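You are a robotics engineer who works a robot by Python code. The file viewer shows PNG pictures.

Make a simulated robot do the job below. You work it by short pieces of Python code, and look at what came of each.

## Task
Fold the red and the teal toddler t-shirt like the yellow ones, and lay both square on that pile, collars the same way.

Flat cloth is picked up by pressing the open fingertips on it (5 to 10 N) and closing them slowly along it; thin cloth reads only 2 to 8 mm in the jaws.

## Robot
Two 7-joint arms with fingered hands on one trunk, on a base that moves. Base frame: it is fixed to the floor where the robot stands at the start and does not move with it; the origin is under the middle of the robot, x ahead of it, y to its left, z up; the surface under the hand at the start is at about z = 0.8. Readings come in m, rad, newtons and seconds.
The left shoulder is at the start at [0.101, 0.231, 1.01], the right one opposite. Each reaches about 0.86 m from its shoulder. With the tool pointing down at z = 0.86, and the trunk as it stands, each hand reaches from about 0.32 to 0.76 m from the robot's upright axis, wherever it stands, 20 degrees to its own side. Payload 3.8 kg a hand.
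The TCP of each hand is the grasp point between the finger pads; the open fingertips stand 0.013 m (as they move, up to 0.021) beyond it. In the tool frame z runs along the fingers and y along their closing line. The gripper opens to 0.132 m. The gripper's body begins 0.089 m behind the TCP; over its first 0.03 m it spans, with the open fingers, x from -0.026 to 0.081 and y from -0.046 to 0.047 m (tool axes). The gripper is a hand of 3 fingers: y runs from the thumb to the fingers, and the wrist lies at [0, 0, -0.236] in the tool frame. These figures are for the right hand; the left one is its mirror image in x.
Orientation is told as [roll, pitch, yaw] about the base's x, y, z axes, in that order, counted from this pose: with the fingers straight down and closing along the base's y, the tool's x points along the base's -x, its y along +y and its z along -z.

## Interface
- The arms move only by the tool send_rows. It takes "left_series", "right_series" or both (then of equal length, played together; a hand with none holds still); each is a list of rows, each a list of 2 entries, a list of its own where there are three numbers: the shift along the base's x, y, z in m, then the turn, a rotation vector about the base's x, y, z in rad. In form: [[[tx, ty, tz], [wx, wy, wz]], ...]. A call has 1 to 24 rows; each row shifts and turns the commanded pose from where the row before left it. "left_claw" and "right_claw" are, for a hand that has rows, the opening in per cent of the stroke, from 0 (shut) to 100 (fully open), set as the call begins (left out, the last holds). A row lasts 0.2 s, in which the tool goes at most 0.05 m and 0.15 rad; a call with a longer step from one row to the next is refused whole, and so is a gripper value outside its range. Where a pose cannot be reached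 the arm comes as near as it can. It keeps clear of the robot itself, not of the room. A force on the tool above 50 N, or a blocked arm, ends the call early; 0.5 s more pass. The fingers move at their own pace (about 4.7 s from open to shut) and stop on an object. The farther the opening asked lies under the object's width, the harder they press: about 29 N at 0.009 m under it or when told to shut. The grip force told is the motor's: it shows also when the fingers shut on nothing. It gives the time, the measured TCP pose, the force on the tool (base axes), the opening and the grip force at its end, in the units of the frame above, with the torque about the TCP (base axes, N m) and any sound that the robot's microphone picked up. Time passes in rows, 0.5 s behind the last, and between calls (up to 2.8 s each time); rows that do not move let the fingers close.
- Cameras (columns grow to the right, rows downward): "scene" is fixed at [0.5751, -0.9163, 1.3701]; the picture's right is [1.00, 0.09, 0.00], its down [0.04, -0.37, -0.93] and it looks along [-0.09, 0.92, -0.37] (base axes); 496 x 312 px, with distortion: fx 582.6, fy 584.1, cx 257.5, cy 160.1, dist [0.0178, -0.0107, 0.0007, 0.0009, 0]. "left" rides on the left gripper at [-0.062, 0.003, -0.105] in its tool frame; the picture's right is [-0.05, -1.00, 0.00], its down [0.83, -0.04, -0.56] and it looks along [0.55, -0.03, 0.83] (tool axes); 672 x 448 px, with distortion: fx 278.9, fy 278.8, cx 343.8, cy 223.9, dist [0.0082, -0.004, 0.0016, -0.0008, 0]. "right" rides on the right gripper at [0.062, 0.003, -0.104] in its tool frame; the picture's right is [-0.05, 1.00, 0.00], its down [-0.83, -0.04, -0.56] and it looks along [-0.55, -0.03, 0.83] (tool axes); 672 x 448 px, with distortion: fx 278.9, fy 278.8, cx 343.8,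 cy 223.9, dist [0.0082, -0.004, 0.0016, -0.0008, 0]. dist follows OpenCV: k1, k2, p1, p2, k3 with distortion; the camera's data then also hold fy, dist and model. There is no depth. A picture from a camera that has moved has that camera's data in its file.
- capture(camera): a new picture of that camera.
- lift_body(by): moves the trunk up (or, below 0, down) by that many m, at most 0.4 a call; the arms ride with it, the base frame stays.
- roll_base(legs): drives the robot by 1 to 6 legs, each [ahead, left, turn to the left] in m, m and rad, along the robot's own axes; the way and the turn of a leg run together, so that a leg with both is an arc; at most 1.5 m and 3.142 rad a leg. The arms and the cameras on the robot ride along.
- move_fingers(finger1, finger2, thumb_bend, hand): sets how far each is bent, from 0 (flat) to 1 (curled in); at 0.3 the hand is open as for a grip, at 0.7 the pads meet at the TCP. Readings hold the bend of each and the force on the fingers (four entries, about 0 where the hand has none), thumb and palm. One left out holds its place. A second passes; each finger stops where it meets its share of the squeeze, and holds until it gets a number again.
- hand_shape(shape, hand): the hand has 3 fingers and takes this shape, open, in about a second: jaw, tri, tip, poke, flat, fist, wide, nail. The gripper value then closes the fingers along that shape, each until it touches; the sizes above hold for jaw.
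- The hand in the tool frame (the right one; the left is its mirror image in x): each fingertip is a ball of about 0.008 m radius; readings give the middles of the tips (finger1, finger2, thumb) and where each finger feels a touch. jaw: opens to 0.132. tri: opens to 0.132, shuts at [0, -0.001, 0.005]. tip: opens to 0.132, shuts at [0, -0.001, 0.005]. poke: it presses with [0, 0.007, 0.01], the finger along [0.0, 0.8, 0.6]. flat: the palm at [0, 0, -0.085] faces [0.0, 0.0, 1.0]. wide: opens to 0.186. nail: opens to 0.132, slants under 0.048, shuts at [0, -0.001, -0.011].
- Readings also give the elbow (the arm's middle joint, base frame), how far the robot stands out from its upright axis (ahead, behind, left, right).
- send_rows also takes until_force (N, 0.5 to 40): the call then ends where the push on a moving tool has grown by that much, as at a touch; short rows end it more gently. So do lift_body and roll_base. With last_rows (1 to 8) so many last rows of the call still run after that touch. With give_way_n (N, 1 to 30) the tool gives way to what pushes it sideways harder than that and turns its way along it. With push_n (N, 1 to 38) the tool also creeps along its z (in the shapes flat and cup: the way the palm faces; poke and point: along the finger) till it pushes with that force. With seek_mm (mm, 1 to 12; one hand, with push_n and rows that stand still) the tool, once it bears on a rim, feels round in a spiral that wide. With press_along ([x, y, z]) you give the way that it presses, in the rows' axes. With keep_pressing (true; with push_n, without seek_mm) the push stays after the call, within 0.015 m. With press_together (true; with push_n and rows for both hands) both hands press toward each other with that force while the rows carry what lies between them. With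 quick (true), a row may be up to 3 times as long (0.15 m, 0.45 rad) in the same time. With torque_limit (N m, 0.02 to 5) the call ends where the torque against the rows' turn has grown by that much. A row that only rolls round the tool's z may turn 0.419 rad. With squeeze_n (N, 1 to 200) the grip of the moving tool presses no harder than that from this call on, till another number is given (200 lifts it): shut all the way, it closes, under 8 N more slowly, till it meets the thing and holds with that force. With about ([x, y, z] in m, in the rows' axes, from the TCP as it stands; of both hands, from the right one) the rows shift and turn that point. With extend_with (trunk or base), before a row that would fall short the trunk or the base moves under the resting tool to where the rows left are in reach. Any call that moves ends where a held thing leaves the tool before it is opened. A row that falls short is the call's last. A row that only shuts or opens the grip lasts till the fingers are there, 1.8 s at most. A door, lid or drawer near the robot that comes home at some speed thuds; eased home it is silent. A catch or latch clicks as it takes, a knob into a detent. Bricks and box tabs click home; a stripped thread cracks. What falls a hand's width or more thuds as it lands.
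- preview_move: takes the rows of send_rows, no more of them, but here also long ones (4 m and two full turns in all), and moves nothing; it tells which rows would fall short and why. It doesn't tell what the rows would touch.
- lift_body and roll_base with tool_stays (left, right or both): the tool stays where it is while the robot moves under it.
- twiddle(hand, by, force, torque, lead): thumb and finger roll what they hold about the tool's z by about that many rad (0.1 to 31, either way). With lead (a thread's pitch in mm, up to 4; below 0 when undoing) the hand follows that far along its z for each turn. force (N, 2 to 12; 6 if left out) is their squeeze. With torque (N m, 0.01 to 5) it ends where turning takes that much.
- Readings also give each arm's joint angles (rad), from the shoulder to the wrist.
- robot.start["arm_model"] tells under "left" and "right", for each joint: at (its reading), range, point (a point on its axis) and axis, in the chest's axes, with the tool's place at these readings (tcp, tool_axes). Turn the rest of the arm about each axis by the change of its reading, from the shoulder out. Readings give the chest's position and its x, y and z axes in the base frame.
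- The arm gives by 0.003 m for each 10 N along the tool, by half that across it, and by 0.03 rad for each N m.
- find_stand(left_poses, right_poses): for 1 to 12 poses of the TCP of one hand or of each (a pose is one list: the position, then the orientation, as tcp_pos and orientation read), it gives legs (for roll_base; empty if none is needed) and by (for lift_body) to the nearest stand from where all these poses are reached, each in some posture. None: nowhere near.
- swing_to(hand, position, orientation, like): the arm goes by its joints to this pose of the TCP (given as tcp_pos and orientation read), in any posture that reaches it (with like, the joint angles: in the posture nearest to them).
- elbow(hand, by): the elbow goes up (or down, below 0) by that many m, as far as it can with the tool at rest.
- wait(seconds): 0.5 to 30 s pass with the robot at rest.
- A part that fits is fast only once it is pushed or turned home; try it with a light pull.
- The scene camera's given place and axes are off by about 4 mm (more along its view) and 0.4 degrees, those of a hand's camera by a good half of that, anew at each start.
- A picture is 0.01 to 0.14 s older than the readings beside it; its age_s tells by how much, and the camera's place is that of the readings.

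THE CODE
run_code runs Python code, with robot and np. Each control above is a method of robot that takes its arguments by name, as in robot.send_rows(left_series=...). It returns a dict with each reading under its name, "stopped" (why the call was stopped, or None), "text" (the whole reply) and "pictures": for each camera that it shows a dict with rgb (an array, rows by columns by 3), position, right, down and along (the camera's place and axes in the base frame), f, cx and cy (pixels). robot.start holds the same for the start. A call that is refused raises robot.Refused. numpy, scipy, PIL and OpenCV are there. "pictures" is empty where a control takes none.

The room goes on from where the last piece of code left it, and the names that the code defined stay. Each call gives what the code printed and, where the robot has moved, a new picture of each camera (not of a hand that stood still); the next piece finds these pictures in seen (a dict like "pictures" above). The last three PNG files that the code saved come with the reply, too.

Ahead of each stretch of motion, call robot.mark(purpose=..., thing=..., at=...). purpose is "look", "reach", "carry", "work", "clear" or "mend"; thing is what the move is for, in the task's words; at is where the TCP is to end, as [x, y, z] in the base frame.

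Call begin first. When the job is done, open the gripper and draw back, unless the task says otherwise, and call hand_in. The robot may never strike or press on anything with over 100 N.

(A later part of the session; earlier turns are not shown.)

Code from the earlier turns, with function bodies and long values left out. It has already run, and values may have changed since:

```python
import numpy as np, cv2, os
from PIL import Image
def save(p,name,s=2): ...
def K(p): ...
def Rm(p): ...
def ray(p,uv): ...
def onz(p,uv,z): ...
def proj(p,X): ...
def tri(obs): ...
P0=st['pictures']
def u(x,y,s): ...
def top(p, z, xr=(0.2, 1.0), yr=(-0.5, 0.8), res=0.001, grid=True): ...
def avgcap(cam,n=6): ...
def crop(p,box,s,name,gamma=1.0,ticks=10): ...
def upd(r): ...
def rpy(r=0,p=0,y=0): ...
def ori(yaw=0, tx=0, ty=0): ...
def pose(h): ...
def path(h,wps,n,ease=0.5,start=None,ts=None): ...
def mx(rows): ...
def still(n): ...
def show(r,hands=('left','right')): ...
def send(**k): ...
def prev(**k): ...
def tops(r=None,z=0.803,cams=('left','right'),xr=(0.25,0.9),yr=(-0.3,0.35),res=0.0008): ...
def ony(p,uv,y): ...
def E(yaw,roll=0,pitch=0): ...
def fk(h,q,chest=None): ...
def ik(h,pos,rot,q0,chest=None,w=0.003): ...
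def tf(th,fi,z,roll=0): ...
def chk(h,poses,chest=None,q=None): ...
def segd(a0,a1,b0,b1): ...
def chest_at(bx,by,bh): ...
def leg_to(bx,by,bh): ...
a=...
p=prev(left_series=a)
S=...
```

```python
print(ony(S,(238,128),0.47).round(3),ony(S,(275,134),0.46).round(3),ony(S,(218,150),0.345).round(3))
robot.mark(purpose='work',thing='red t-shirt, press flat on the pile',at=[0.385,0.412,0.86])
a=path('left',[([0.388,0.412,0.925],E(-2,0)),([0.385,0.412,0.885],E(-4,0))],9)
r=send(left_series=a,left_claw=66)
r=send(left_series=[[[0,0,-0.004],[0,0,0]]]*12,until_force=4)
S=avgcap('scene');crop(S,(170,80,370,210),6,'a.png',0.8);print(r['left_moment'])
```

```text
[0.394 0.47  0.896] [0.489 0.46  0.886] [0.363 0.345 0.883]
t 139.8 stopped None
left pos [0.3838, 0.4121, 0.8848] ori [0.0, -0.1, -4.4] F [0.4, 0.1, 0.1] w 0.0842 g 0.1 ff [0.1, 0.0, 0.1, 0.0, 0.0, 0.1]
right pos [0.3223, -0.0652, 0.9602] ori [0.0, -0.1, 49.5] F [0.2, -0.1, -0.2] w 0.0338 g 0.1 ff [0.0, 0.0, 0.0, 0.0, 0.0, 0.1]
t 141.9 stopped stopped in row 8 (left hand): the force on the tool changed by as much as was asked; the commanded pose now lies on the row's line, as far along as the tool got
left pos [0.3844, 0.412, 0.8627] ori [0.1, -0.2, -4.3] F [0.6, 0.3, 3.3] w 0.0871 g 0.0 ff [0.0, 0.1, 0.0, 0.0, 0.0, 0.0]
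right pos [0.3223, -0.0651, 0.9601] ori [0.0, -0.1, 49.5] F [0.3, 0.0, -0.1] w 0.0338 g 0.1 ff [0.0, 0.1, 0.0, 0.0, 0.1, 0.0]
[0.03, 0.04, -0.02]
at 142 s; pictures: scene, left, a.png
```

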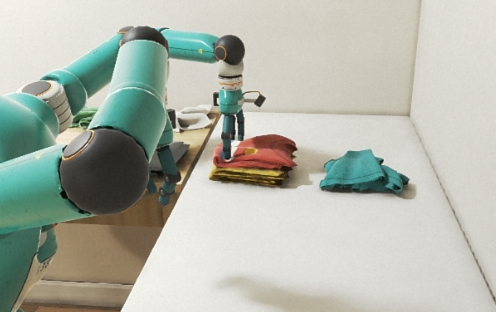

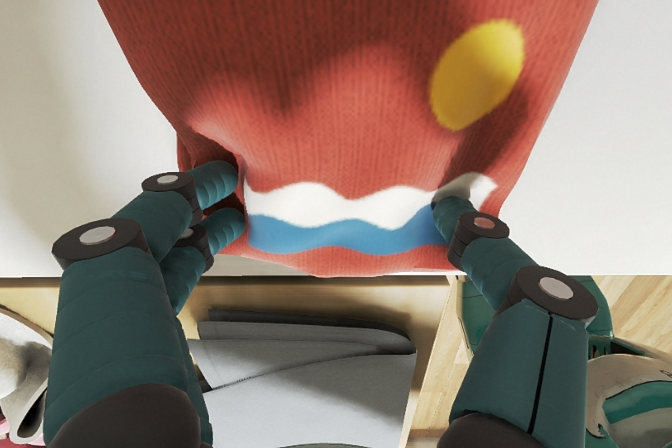

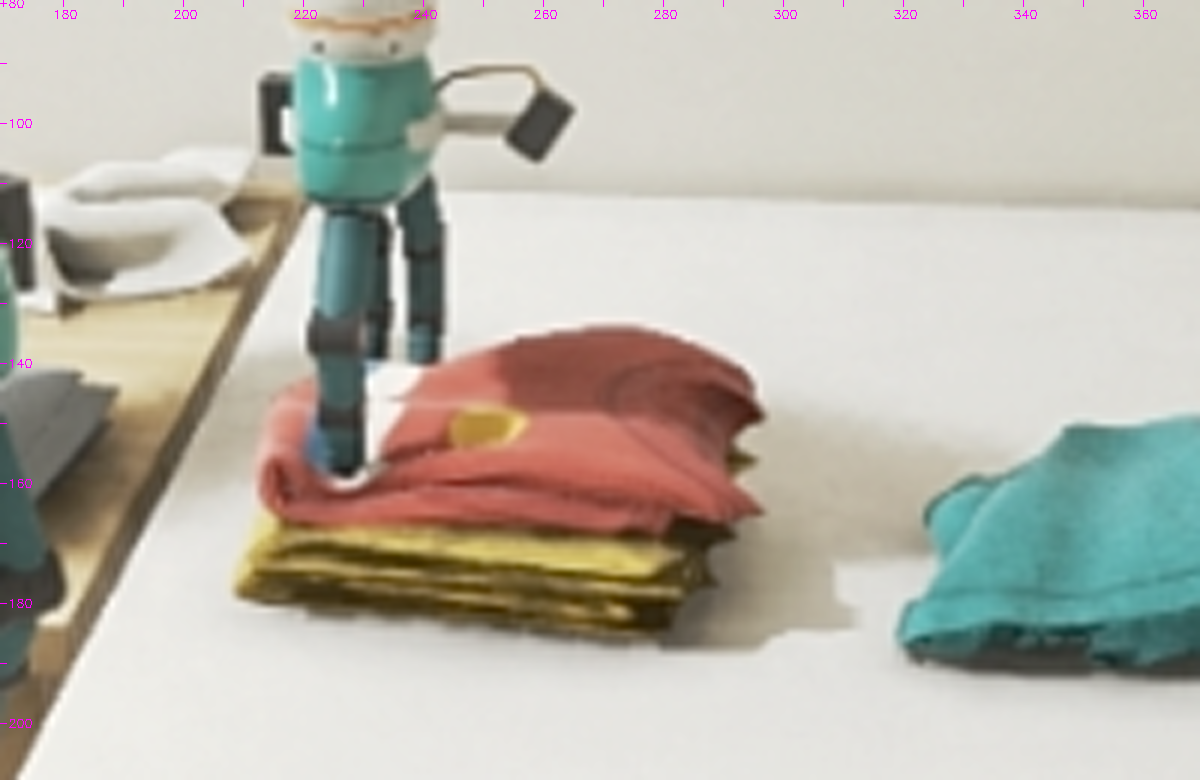

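```python
a=path('left',[([0.39,0.411,0.905],E(-4,0)),([0.435,0.404,0.92],E(-4,0)),([0.468,0.40,0.905],E(-4,0)),([0.47,0.40,0.872],E(-4,0))],10)
r=send(left_series=a)
r=send(left_series=[[[0,0,-0.003],[0,0,0]]]*8,until_force=5)
S=avgcap('scene');crop(S,(170,80,370,210),6,'a.png',0.8);print(r['left_moment'])
```

```text
t 147.4 stopped None
left pos [0.4699, 0.4009, 0.8712] ori [-0.1, 0.0, -3.8] F [0.4, -0.1, 1.3] w 0.0864 g 0.1 ff [0.0, 0.0, 0.0, 0.1, 0.0, 0.1]
right pos [0.3224, -0.0649, 0.9601] ori [0.0, -0.1, 49.6] F [0.0, -0.1, 0.0] w 0.0338 g 0.0 ff [0.1, 0.0, 0.0, 0.0, 0.1, 0.0]
t 149.1 stopped stopped in row 5 (left hand): the force on the tool changed by as much as was asked; the commanded pose now lies on the row's line, as far along as the tool got
left pos [0.4701, 0.4006, 0.8647] ori [0.6, -0.3, -3.8] F [0.1, 0.8, 3.4] w 0.0882 g 0.0 ff [0.0, 0.0, 0.0, 0.1, 0.0, 0.1]
right pos [0.3222, -0.065, 0.9602] ori [0.0, -0.1, 49.6] F [0.2, -0.1, -0.2] w 0.0338 g 0.0 ff [0.0, 0.0, 0.0, 0.0, 0.1, 0.1]
[0.08, 0.03, 0.02]
at 149 s; pictures: scene, left, a.png
```

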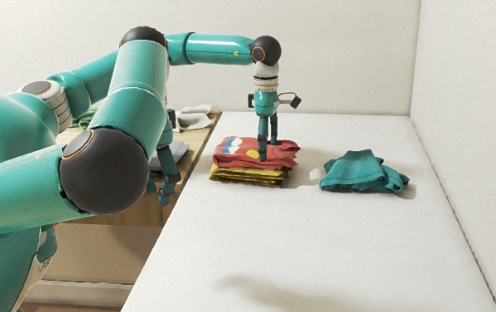

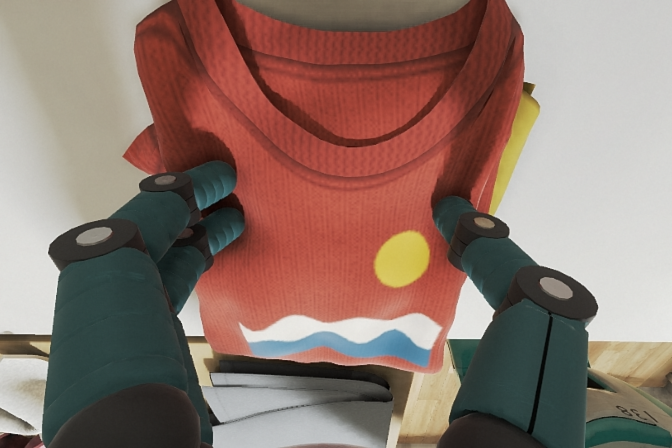

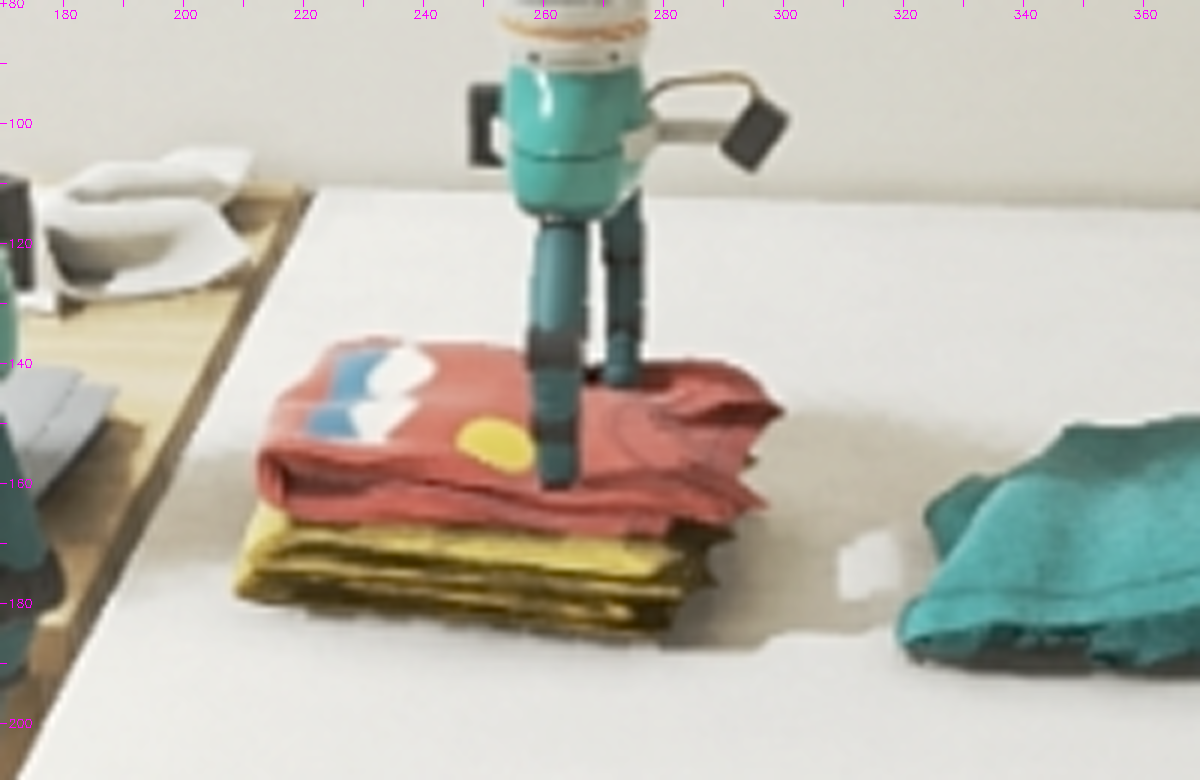

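```python
robot.mark(purpose='clear',thing='red t-shirt on the pile',at=[0.48,0.42,0.98])
r=send(left_series=path('left',[([0.47,0.401,0.91],E(0,0)),([0.48,0.43,0.98],E(35,0))],9))
L_=avgcap('left',3);Image.fromarray(top(L_,0.86,(0.28,0.62),(0.25,0.56),0.0004)).save('b.png')
robot.mark(purpose='reach',thing='teal t-shirt',at=[0.66,0.37,0.98])
r=upd(robot.roll_base(legs=[leg_to(0.07,0.0,0.08)]));show(r);print(r['robot x, y, heading'])
L_=avgcap('left',3);S=avgcap('scene');crop(S,(190,110,430,210),6,'a.png',0.8)
```

```text
t 151.4 stopped None
left pos [0.4805, 0.4303, 0.9784] ori [-0.9, 0.2, 35.1] F [0.1, 0.0, 0.5] w 0.0875 g 0.1 ff [0.0, 0.0, 0.1, 0.0, 0.1, 0.0]
right pos [0.3224, -0.0649, 0.9601] ori [0.0, -0.1, 49.6] F [0.2, -0.1, 0.0] w 0.0338 g 0.0 ff [0.0, 0.0, 0.0, 0.1, 0.1, 0.0]
t 153.0 stopped None
left pos [0.6555, 0.3618, 0.978] ori [-0.8, 0.2, 28.2] F [0.4, 0.2, 0.2] w 0.0875 g 0.0 ff [0.0, 0.0, 0.0, 0.0, 0.0, 0.0]
right pos [0.44, -0.1113, 0.9597] ori [0.1, -0.1, 42.7] F [0.2, -0.2, 0.0] w 0.0338 g 0.1 ff [0.0, 0.0, 0.1, 0.1, 0.0, 0.0]
[0.0703, -0.0018, 0.082]
at 153 s; pictures: scene, right, left, b.png, a.png
```

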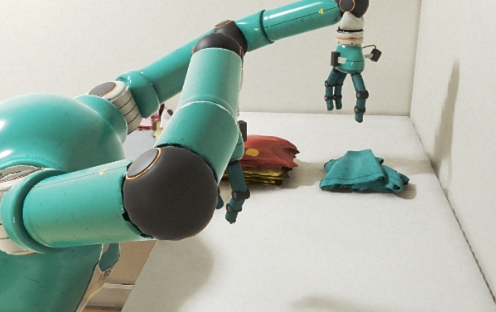

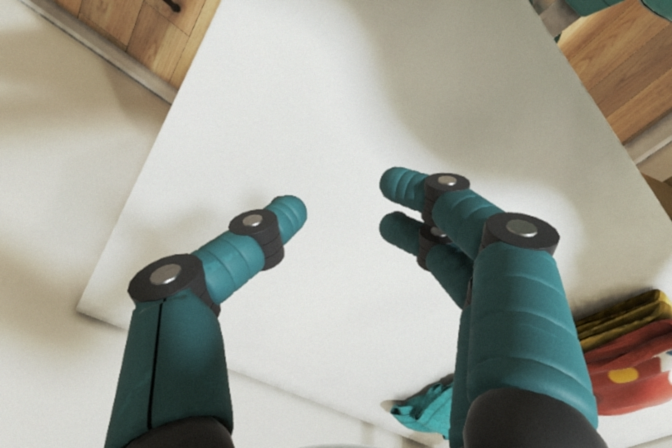

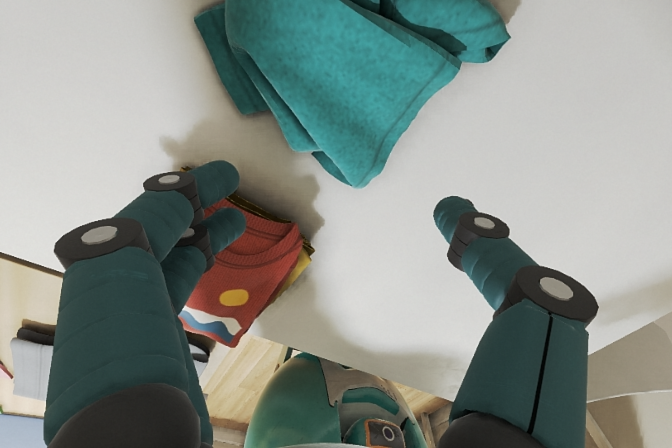

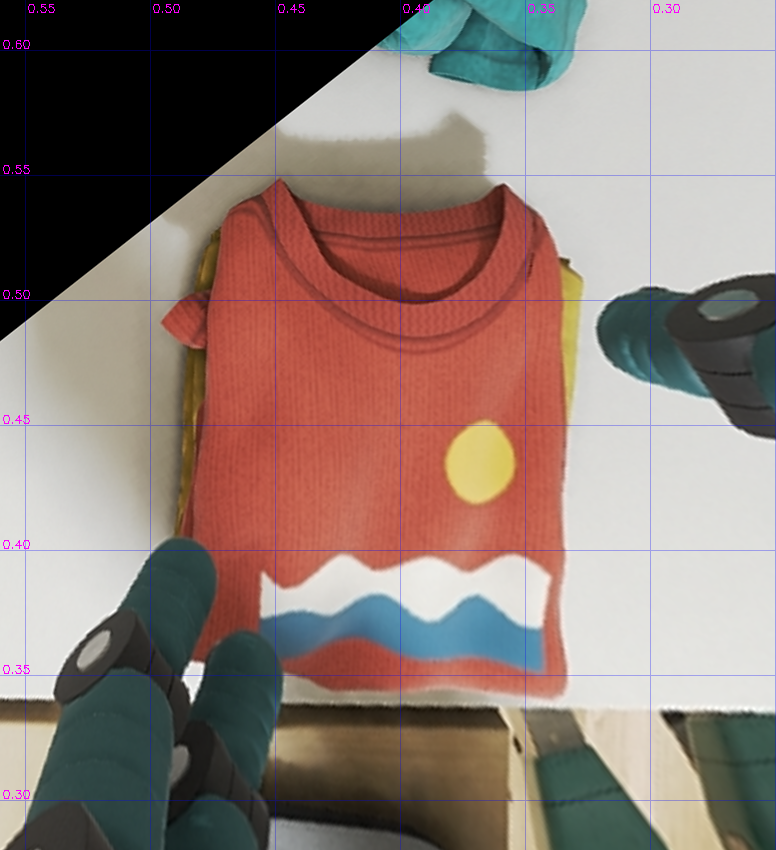

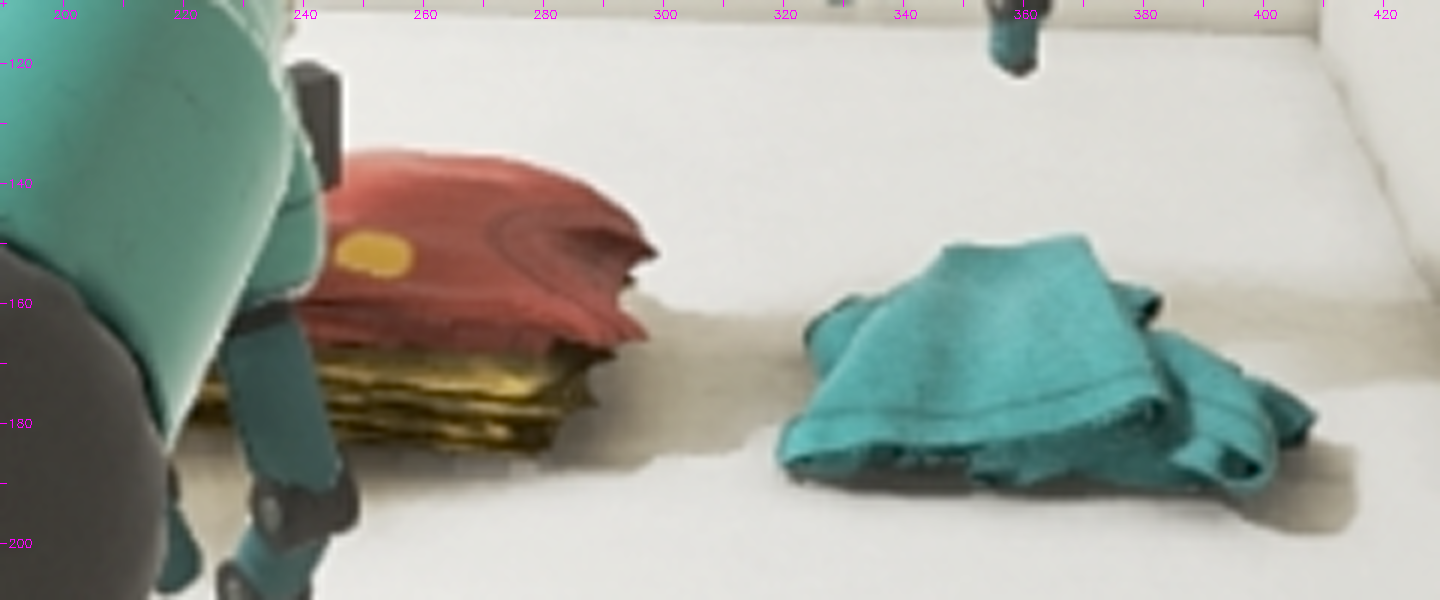

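```python
L_=avgcap('left',6);S=avgcap('scene',8);R_=avgcap('right',6)
crop(L_,(180,0,530,200),4,'a.png',0.75)
crop(S,(312,140,418,200),12,'b.png',0.6)
Image.fromarray(top(L_,0.825,(0.55,0.86),(0.26,0.58),0.0004)).save('c.png')
```

```text
at 153 s; pictures: a.png, b.png, c.png
```

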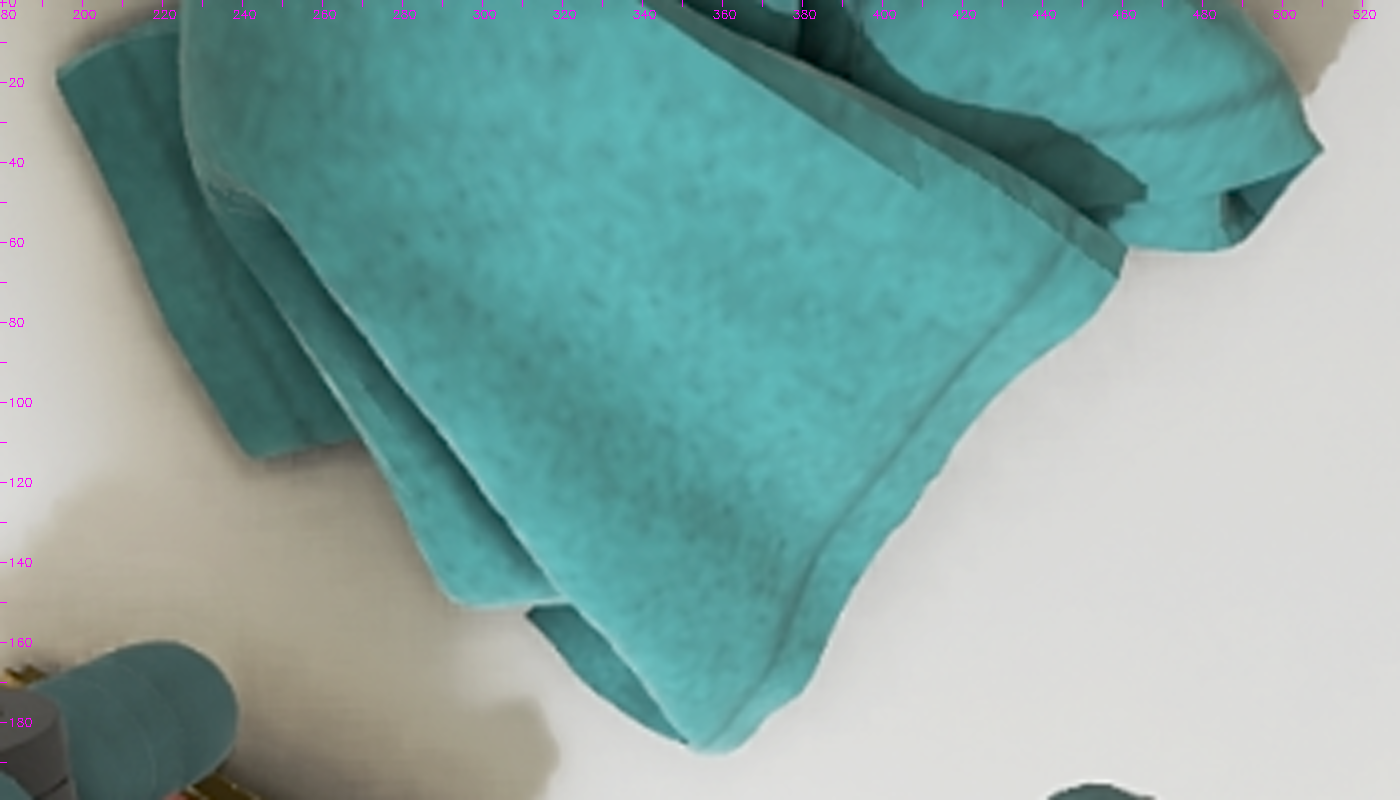

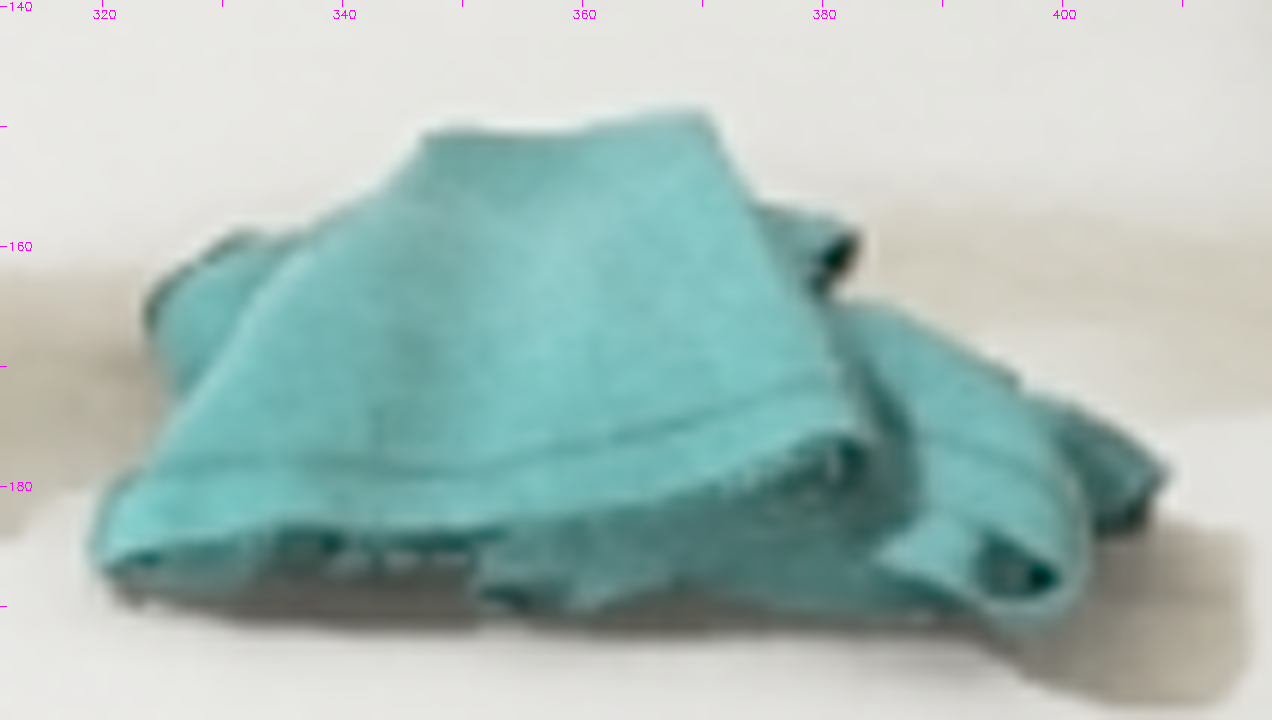

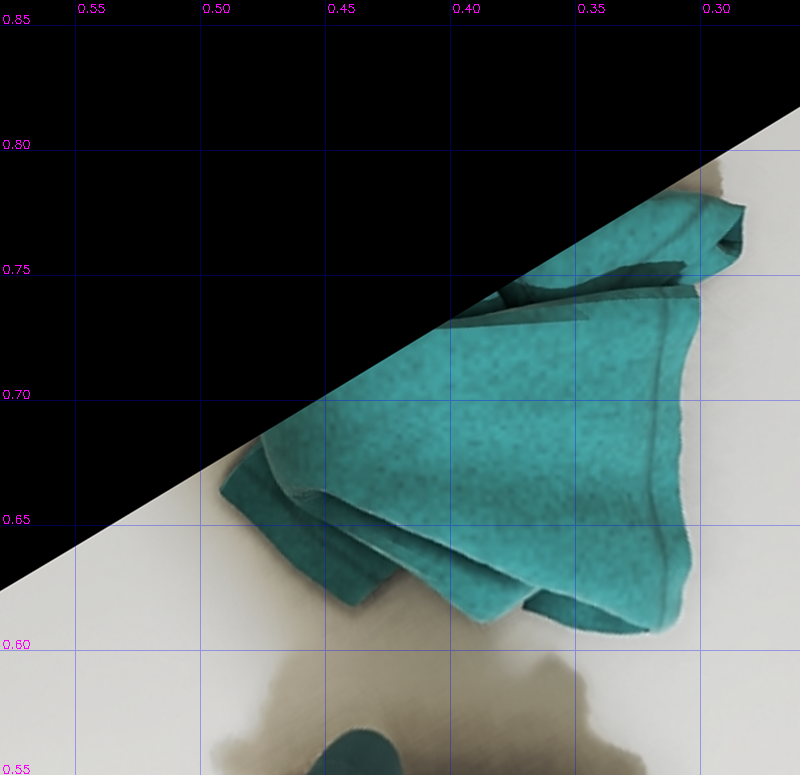

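```python
print(tri([(S,(400.5,183)),(L_,(510,37))]),tri([(S,(382.5,177)),(L_,(461,63))]),tri([(S,(320,185)),(L_,(360,187))]))
robot.mark(purpose='reach',thing='teal t-shirt, hem corner',at=[0.765,0.30,0.84])
tp=([0.755,0.30,0.925],E(0,12,-14))
chk('left',[tp,([0.77,0.30,0.83],E(0,30,-14))])
a=path('left',[tp],10);p=prev(left_series=a)
if 'every row' in p['text']:
    r=send(left_series=a,left_claw=40)
    L_=avgcap('left',6);crop(L_,(0,0,480,260),3,'a.png',0.75)
    Image.fromarray(top(L_,0.825,(0.55,0.86),(0.24,0.58),0.0004)).save('c.png')
```

```text
(array([0.77633512, 0.28860444, 0.84030641]), [array([-1.3,  0.3]), array([ 3.6, -3.7])]) (array([0.74203665, 0.30948266, 0.84488583]), [array([ 0.2, -0. ]), array([-0.4,  0.4])]) (array([0.60534174, 0.30980623, 0.81794531]), [array([1.1, 0.5]), array([-1.6,  2. ])])
left [0.755 0.3   0.925] q [ 2.37  0.98 -1.51  1.07 -1.6   1.6  -1.04] err 0.0000 sw 0.564 elbow [0.43 0.38 1.1 ]
left [0.77 0.3  0.83] q [ 2.27  0.79 -1.67  1.03 -1.81  1.58 -0.86] err 0.0000 sw 0.569 elbow [0.46 0.33 1.06]
every row is in reach
left fingertips at the last pose, as now bent (base frame): [[0.765, 0.351, 0.933], [0.742, 0.351, 0.928], [0.758, 0.249, 0.911]]
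t 155.5 stopped None
left pos [0.7545, 0.2998, 0.9258] ori [12.0, -14.0, -0.1] F [0.3, -0.1, 0.4] w 0.0529 g 0.0 ff [0.0, 0.0, 0.0, 0.0, 0.0, 0.1]
right pos [0.4399, -0.1112, 0.9601] ori [0.0, -0.1, 42.7] F [0.0, 0.0, -0.1] w 0.0338 g 0.1 ff [0.0, 0.1, 0.0, 0.0, 0.0, 0.0]
at 155 s; pictures: scene, left, a.png, c.png
```

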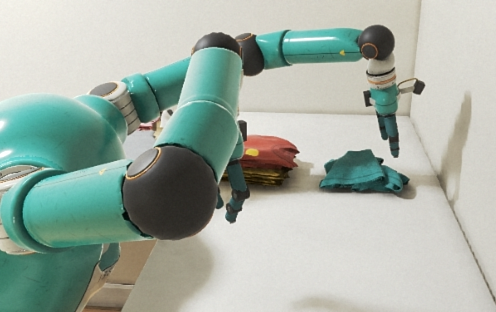

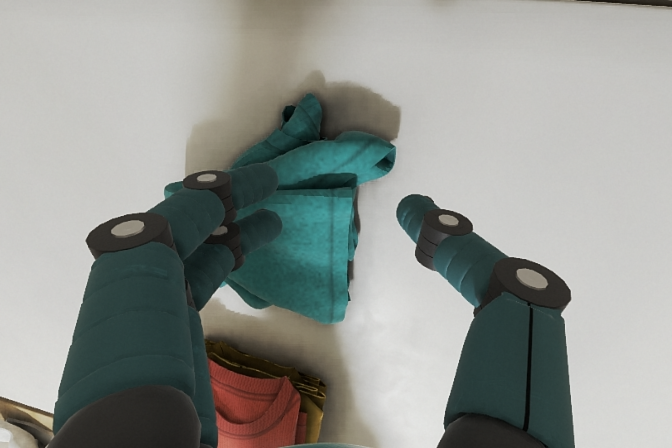

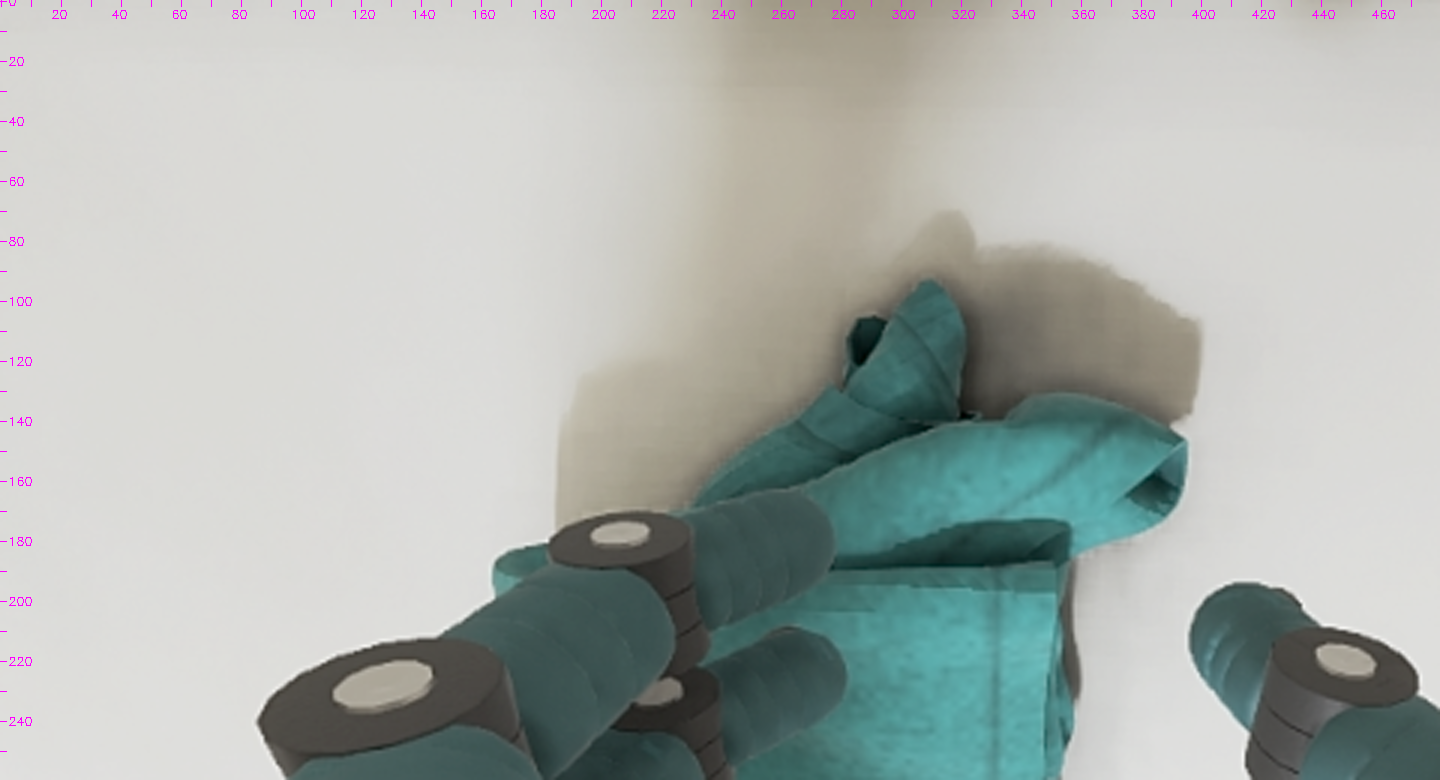

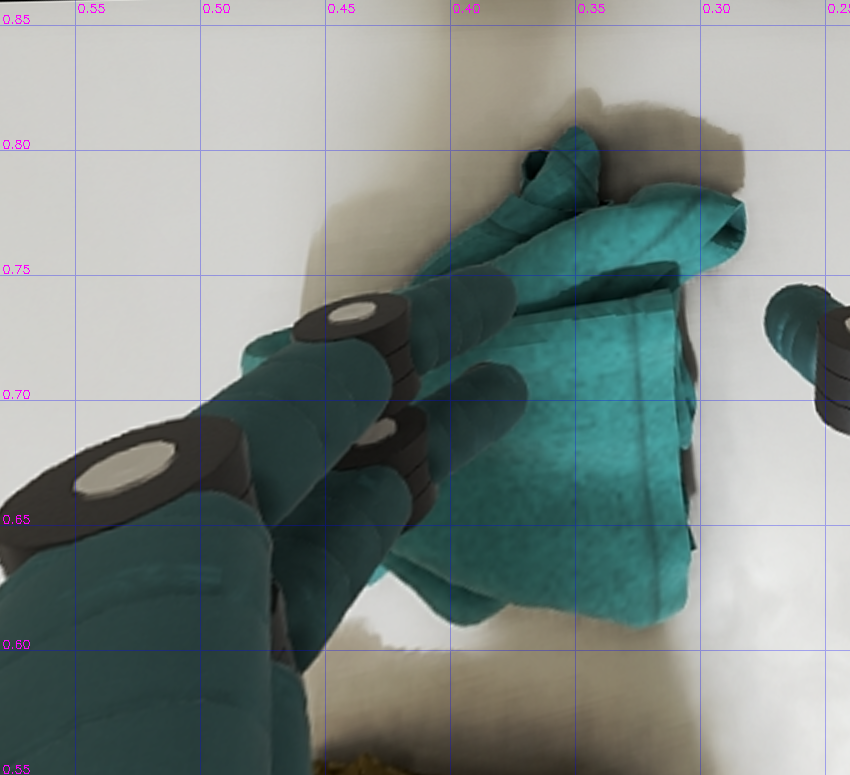

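```python
L_=avgcap('left',12);S=avgcap('scene',12);R_=avgcap('right',10)
def enh(p,box,s,name,lo=1,hi=90):
    x0,y0,x1,y1=box
    a=np.asarray(p['rgb'])[y0:y1,x0:x1].astype(float)
    g=a[...,1]; m=(a[...,1]-a[...,0])>12
    l,h=np.percentile(g[m],[lo,hi+9]) if m.any() else (0,255)
    q=dict(p);b=np.asarray(p['rgb']).astype(float);q['rgb']=np.clip((b-l*0.6)/(h-l*0.6)*235,0,255).astype(np.uint8)
    crop(q,box,s,name,0.9)
enh(L_,(225,85,405,215),7,'a.png')
enh(S,(340,150,415,198),16,'b.png')
enh(P0['right'],(590,180,672,320),7,'c.png')
```

```text
at 155 s; pictures: a.png, b.png, c.png
```

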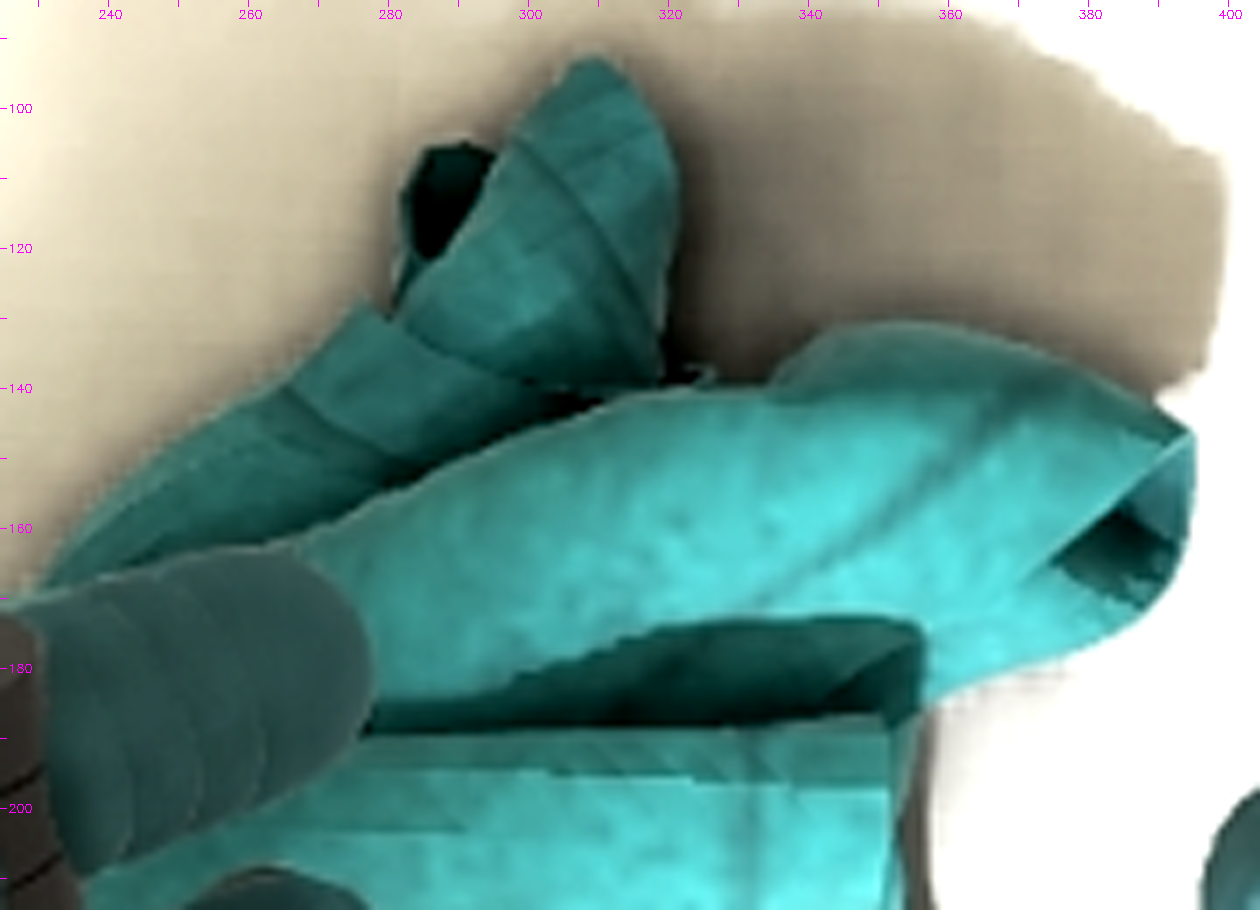

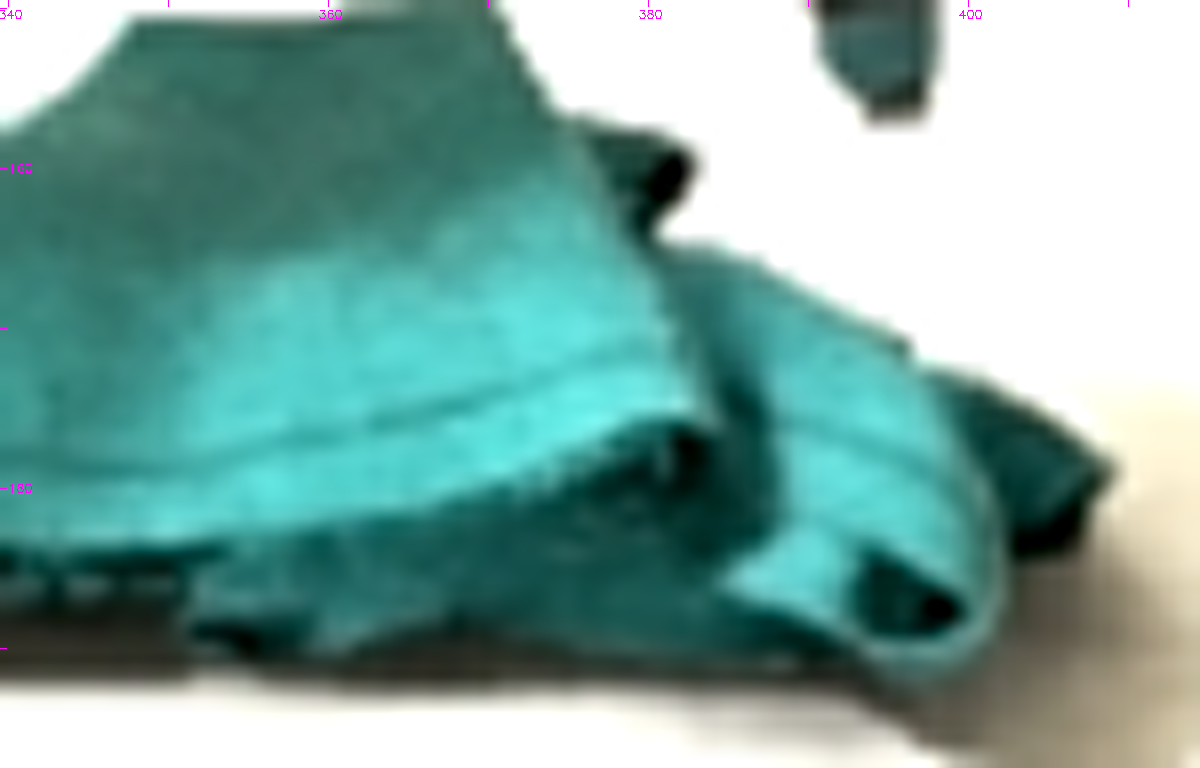

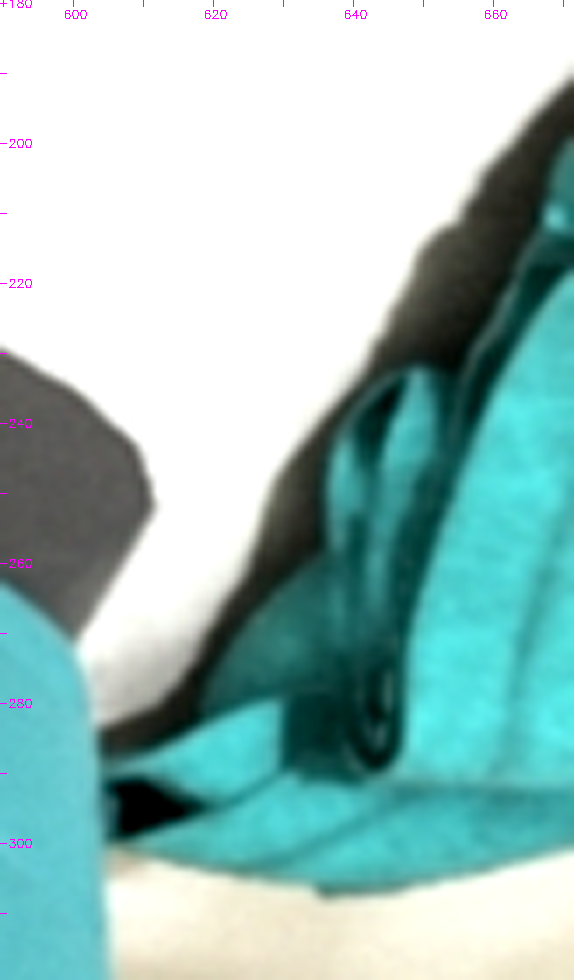

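```python
print(tri([(S,(399.5,185.5)),(L_,(395,146))]),tri([(S,(385,186)),(L_,(356,184))]),tri([(S,(393,184)),(L_,(375,165))]))
a=path('left',[([0.769,0.292,0.87],E(0,30,-14)),([0.769,0.303,0.838],E(0,34,-14))],8);p=prev(left_series=a)
if 'every row' in p['text']:
    r=send(left_series=a)
    L_=avgcap('left',3);crop(L_,(180,80,500,330),3,'a.png',0.75)
    S=avgcap('scene');crop(S,(312,110,430,210),8,'b.png',0.7)
```

```text
(array([0.77827747, 0.28319067, 0.83703369]), [array([0.8, 0.1]), array([-0.9,  2.5])]) (array([0.74798918, 0.30839447, 0.82372651]), [array([-0.4, -0.1]), array([ 0.4, -0.9])]) (array([0.76458351, 0.29509178, 0.83489229]), [array([0.2, 0.1]), array([-0.3,  0.8])])
every row is in reach
left fingertips at the last pose, as now bent (base frame): [[0.777, 0.334, 0.855], [0.754, 0.334, 0.849], [0.775, 0.275, 0.815]]
t 157.4 stopped None
left pos [0.7695, 0.3032, 0.8382] ori [34.1, -14.0, 0.1] F [0.2, 0.3, 0.2] w 0.0529 g 0.1 ff [0.0, 0.0, 0.0, 0.0, 0.0, 0.1]
right pos [0.4399, -0.1112, 0.96] ori [0.0, -0.1, 42.7] F [0.1, 0.0, -0.2] w 0.0338 g 0.0 ff [0.0, 0.0, 0.0, 0.1, 0.0, 0.0]
at 157 s; pictures: scene, left, a.png, b.png
```

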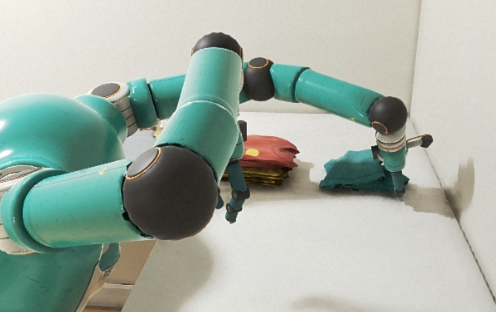

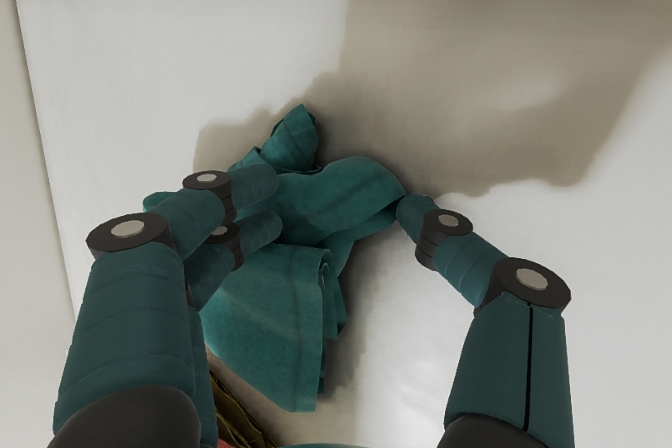

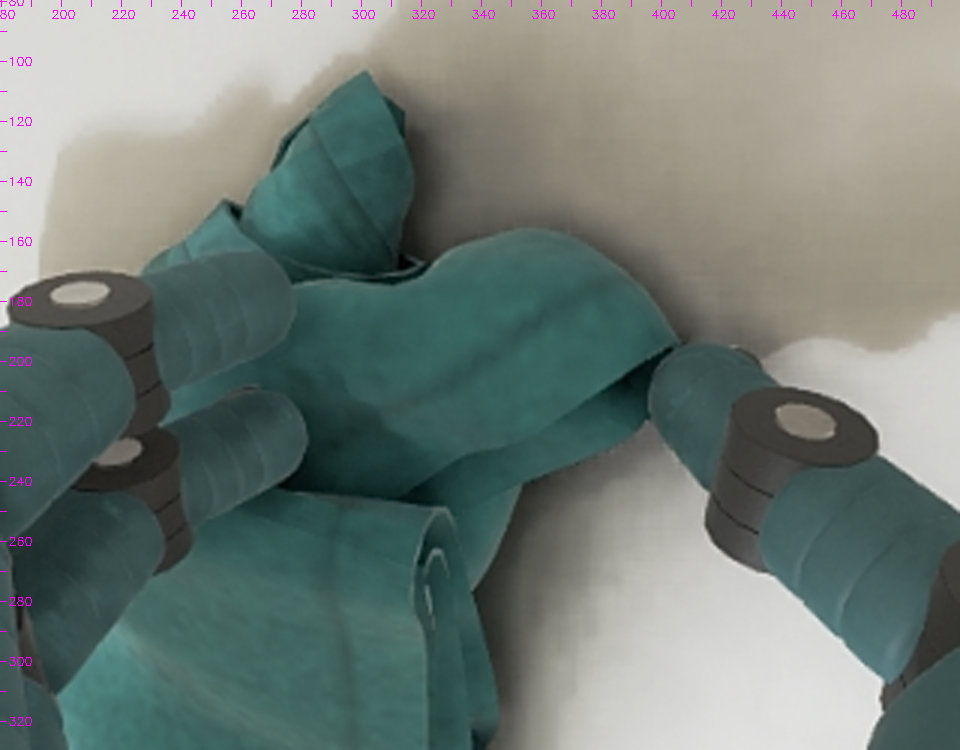

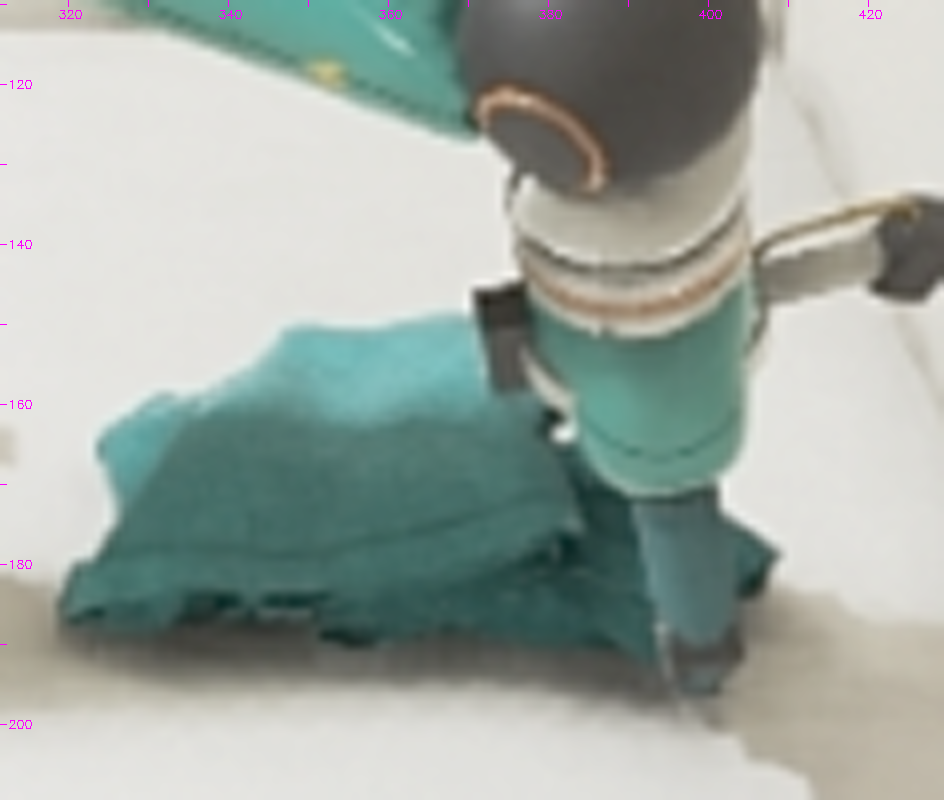

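```python
robot.mark(purpose='work',thing='teal t-shirt, pinch',at=[0.769,0.307,0.835])
r=send(left_series=[[[0,0.0004,-0.0003],[0,0,0]]]*10+still(1),left_claw=0,squeeze_n=14);print(r['left_fingertips'])
robot.mark(purpose='carry',thing='teal t-shirt, lift it open',at=[0.62,0.15,1.27])
wp=[([0.765,0.29,0.93],E(0,24,-20)),([0.72,0.22,1.10],E(0,10,-42)),([0.62,0.15,1.27],E(0,0,-62))]
chk('left',wp)
a=path('left',wp,24);print(mx(a));p=prev(left_series=a)
if 'every row' in p['text']:
    r=send(left_series=a)
    S=avgcap('scene');crop(S,(220,0,440,280),3,'b.png',0.7)
```

```text
t 162.6 stopped None
left pos [0.7697, 0.3066, 0.8349] ori [34.1, -14.0, 0.1] F [0.0, 0.1, -0.1] w 0.0 g 13.8 ff [0.0, 0.0, 0.0, 0.0, 0.0, 0.0]
right pos [0.4399, -0.1113, 0.96] ori [0.0, -0.1, 42.7] F [0.2, -0.1, -0.2] w 0.0338 g 0.1 ff [0.0, 0.1, 0.0, 0.1, 0.1, 0.0]
[[-0.0117, 0.0018, 0.0055], [0.0121, 0.0034, 0.0046], [-0.0003, -0.0019, 0.0039]]
left [0.765 0.29  0.93 ] q [ 2.39  0.91 -1.56  1.14 -1.78  1.63 -0.87] err 0.0000 sw 0.554 elbow [0.44 0.35 1.1 ]
left [0.72 0.22 1.1 ] q [ 2.6   1.1  -1.37  1.51 -1.79  1.6  -0.65] err 0.0000 sw 0.493 elbow [0.39 0.4  1.16]
left [0.62 0.15 1.27] q [ 2.86  1.12 -1.2   1.67 -1.79  1.64 -0.52] err 0.0000 sw 0.461 elbow [0.34 0.39 1.22]
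(np.float64(0.0269), np.float64(0.064))
every row is in reach
left fingertips at the last pose, as now bent (base frame): [[0.63, 0.153, 1.278], [0.618, 0.154, 1.257], [0.623, 0.149, 1.268]]
t 167.9 stopped None
left pos [0.6198, 0.1508, 1.2705] ori [0.0, -61.8, -0.1] F [0.0, 0.3, 0.0] w 0.0 g 2.9 ff [0.0, 0.1, 0.1, 0.0, 0.0, 0.0]
right pos [0.44, -0.1112, 0.96] ori [0.0, -0.1, 42.7] F [0.2, -0.1, -0.1] w 0.0338 g 0.0 ff [0.1, 0.0, 0.1, 0.0, 0.0, 0.0]
at 168 s; pictures: scene, left, b.png
```

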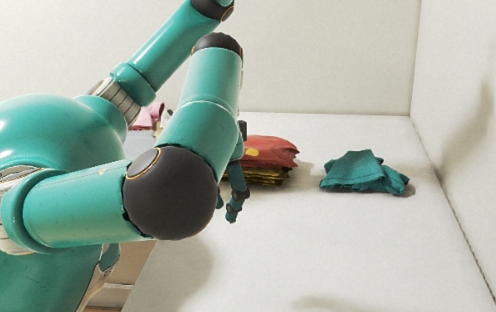

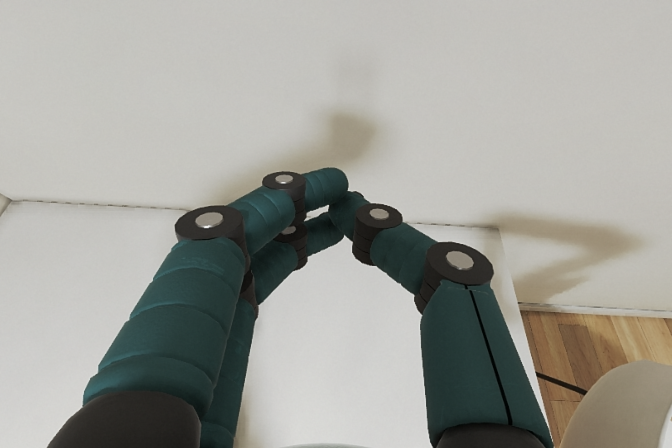

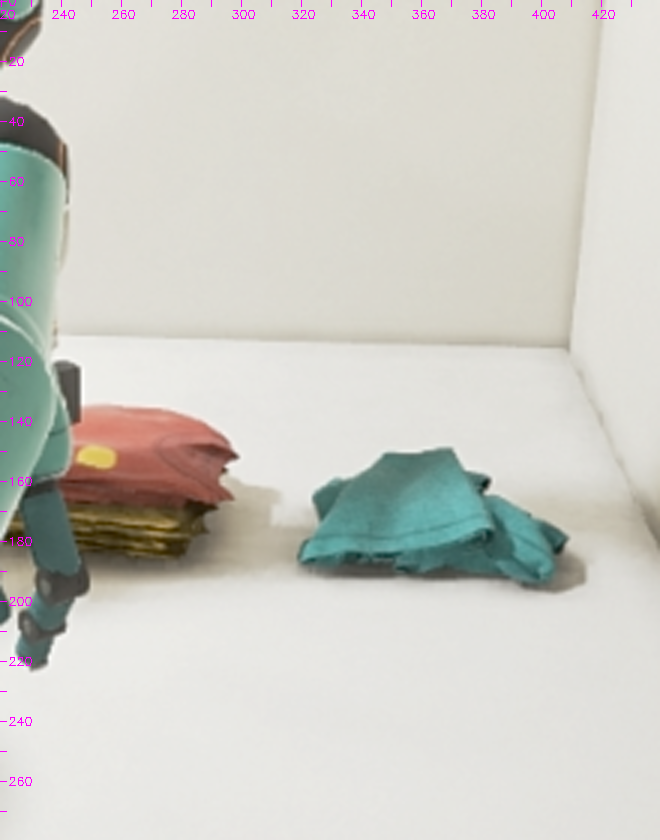

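```python
robot.mark(purpose='mend',thing='teal t-shirt, grip again',at=[0.765,0.31,0.82])
a=path('left',[([0.70,0.24,1.08],E(0,4,-36)),([0.755,0.30,0.90],E(0,6,-8))],18);print(mx(a));p=prev(left_series=a)
chk('left',[([0.755,0.30,0.90],E(0,6,-8)),([0.765,0.31,0.817],E(0,4,-5))])
if 'every row' in p['text']:
    r=send(left_series=a,left_claw=40)
    L_=avgcap('left',6);S=avgcap('scene',6)
    enh(L_,(200,70,430,260),5,'a.png');enh(S,(340,140,420,205),12,'b.png')
    Image.fromarray(top(L_,0.82,(0.65,0.86),(0.24,0.45),0.0003)).save('c.png')
```

```text
(np.float64(0.0299), np.float64(0.073))
every row is in reach
left fingertips at the last pose, as now bent (base frame): [[0.767, 0.304, 0.896], [0.743, 0.304, 0.893], [0.755, 0.296, 0.895]]
left [0.755 0.3   0.9  ] q [ 2.23  0.91 -1.26  0.91 -1.66  1.71 -1.17] err 0.0001 sw 0.584 elbow [0.45 0.37 1.06]
left [0.765 0.31  0.817] q [ 2.1   0.86 -1.27  0.8  -1.65  1.6  -1.24] err 0.0000 sw 0.594 elbow [0.45 0.36 1.02]
t 172.3 stopped None
left pos [0.755, 0.2997, 0.8988] ori [6.1, -8.1, -0.3] F [0.0, 0.6, 0.5] w 0.0536 g 0.1 ff [0.0, 0.1, 0.0, 0.1, 0.1, 0.1]
right pos [0.4399, -0.1111, 0.9601] ori [0.0, -0.1, 42.7] F [0.1, 0.1, 0.0] w 0.0338 g 0.1 ff [0.0, 0.1, 0.1, 0.0, 0.1, 0.1]
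at 172 s; pictures: scene, left, a.png, b.png, c.png
```

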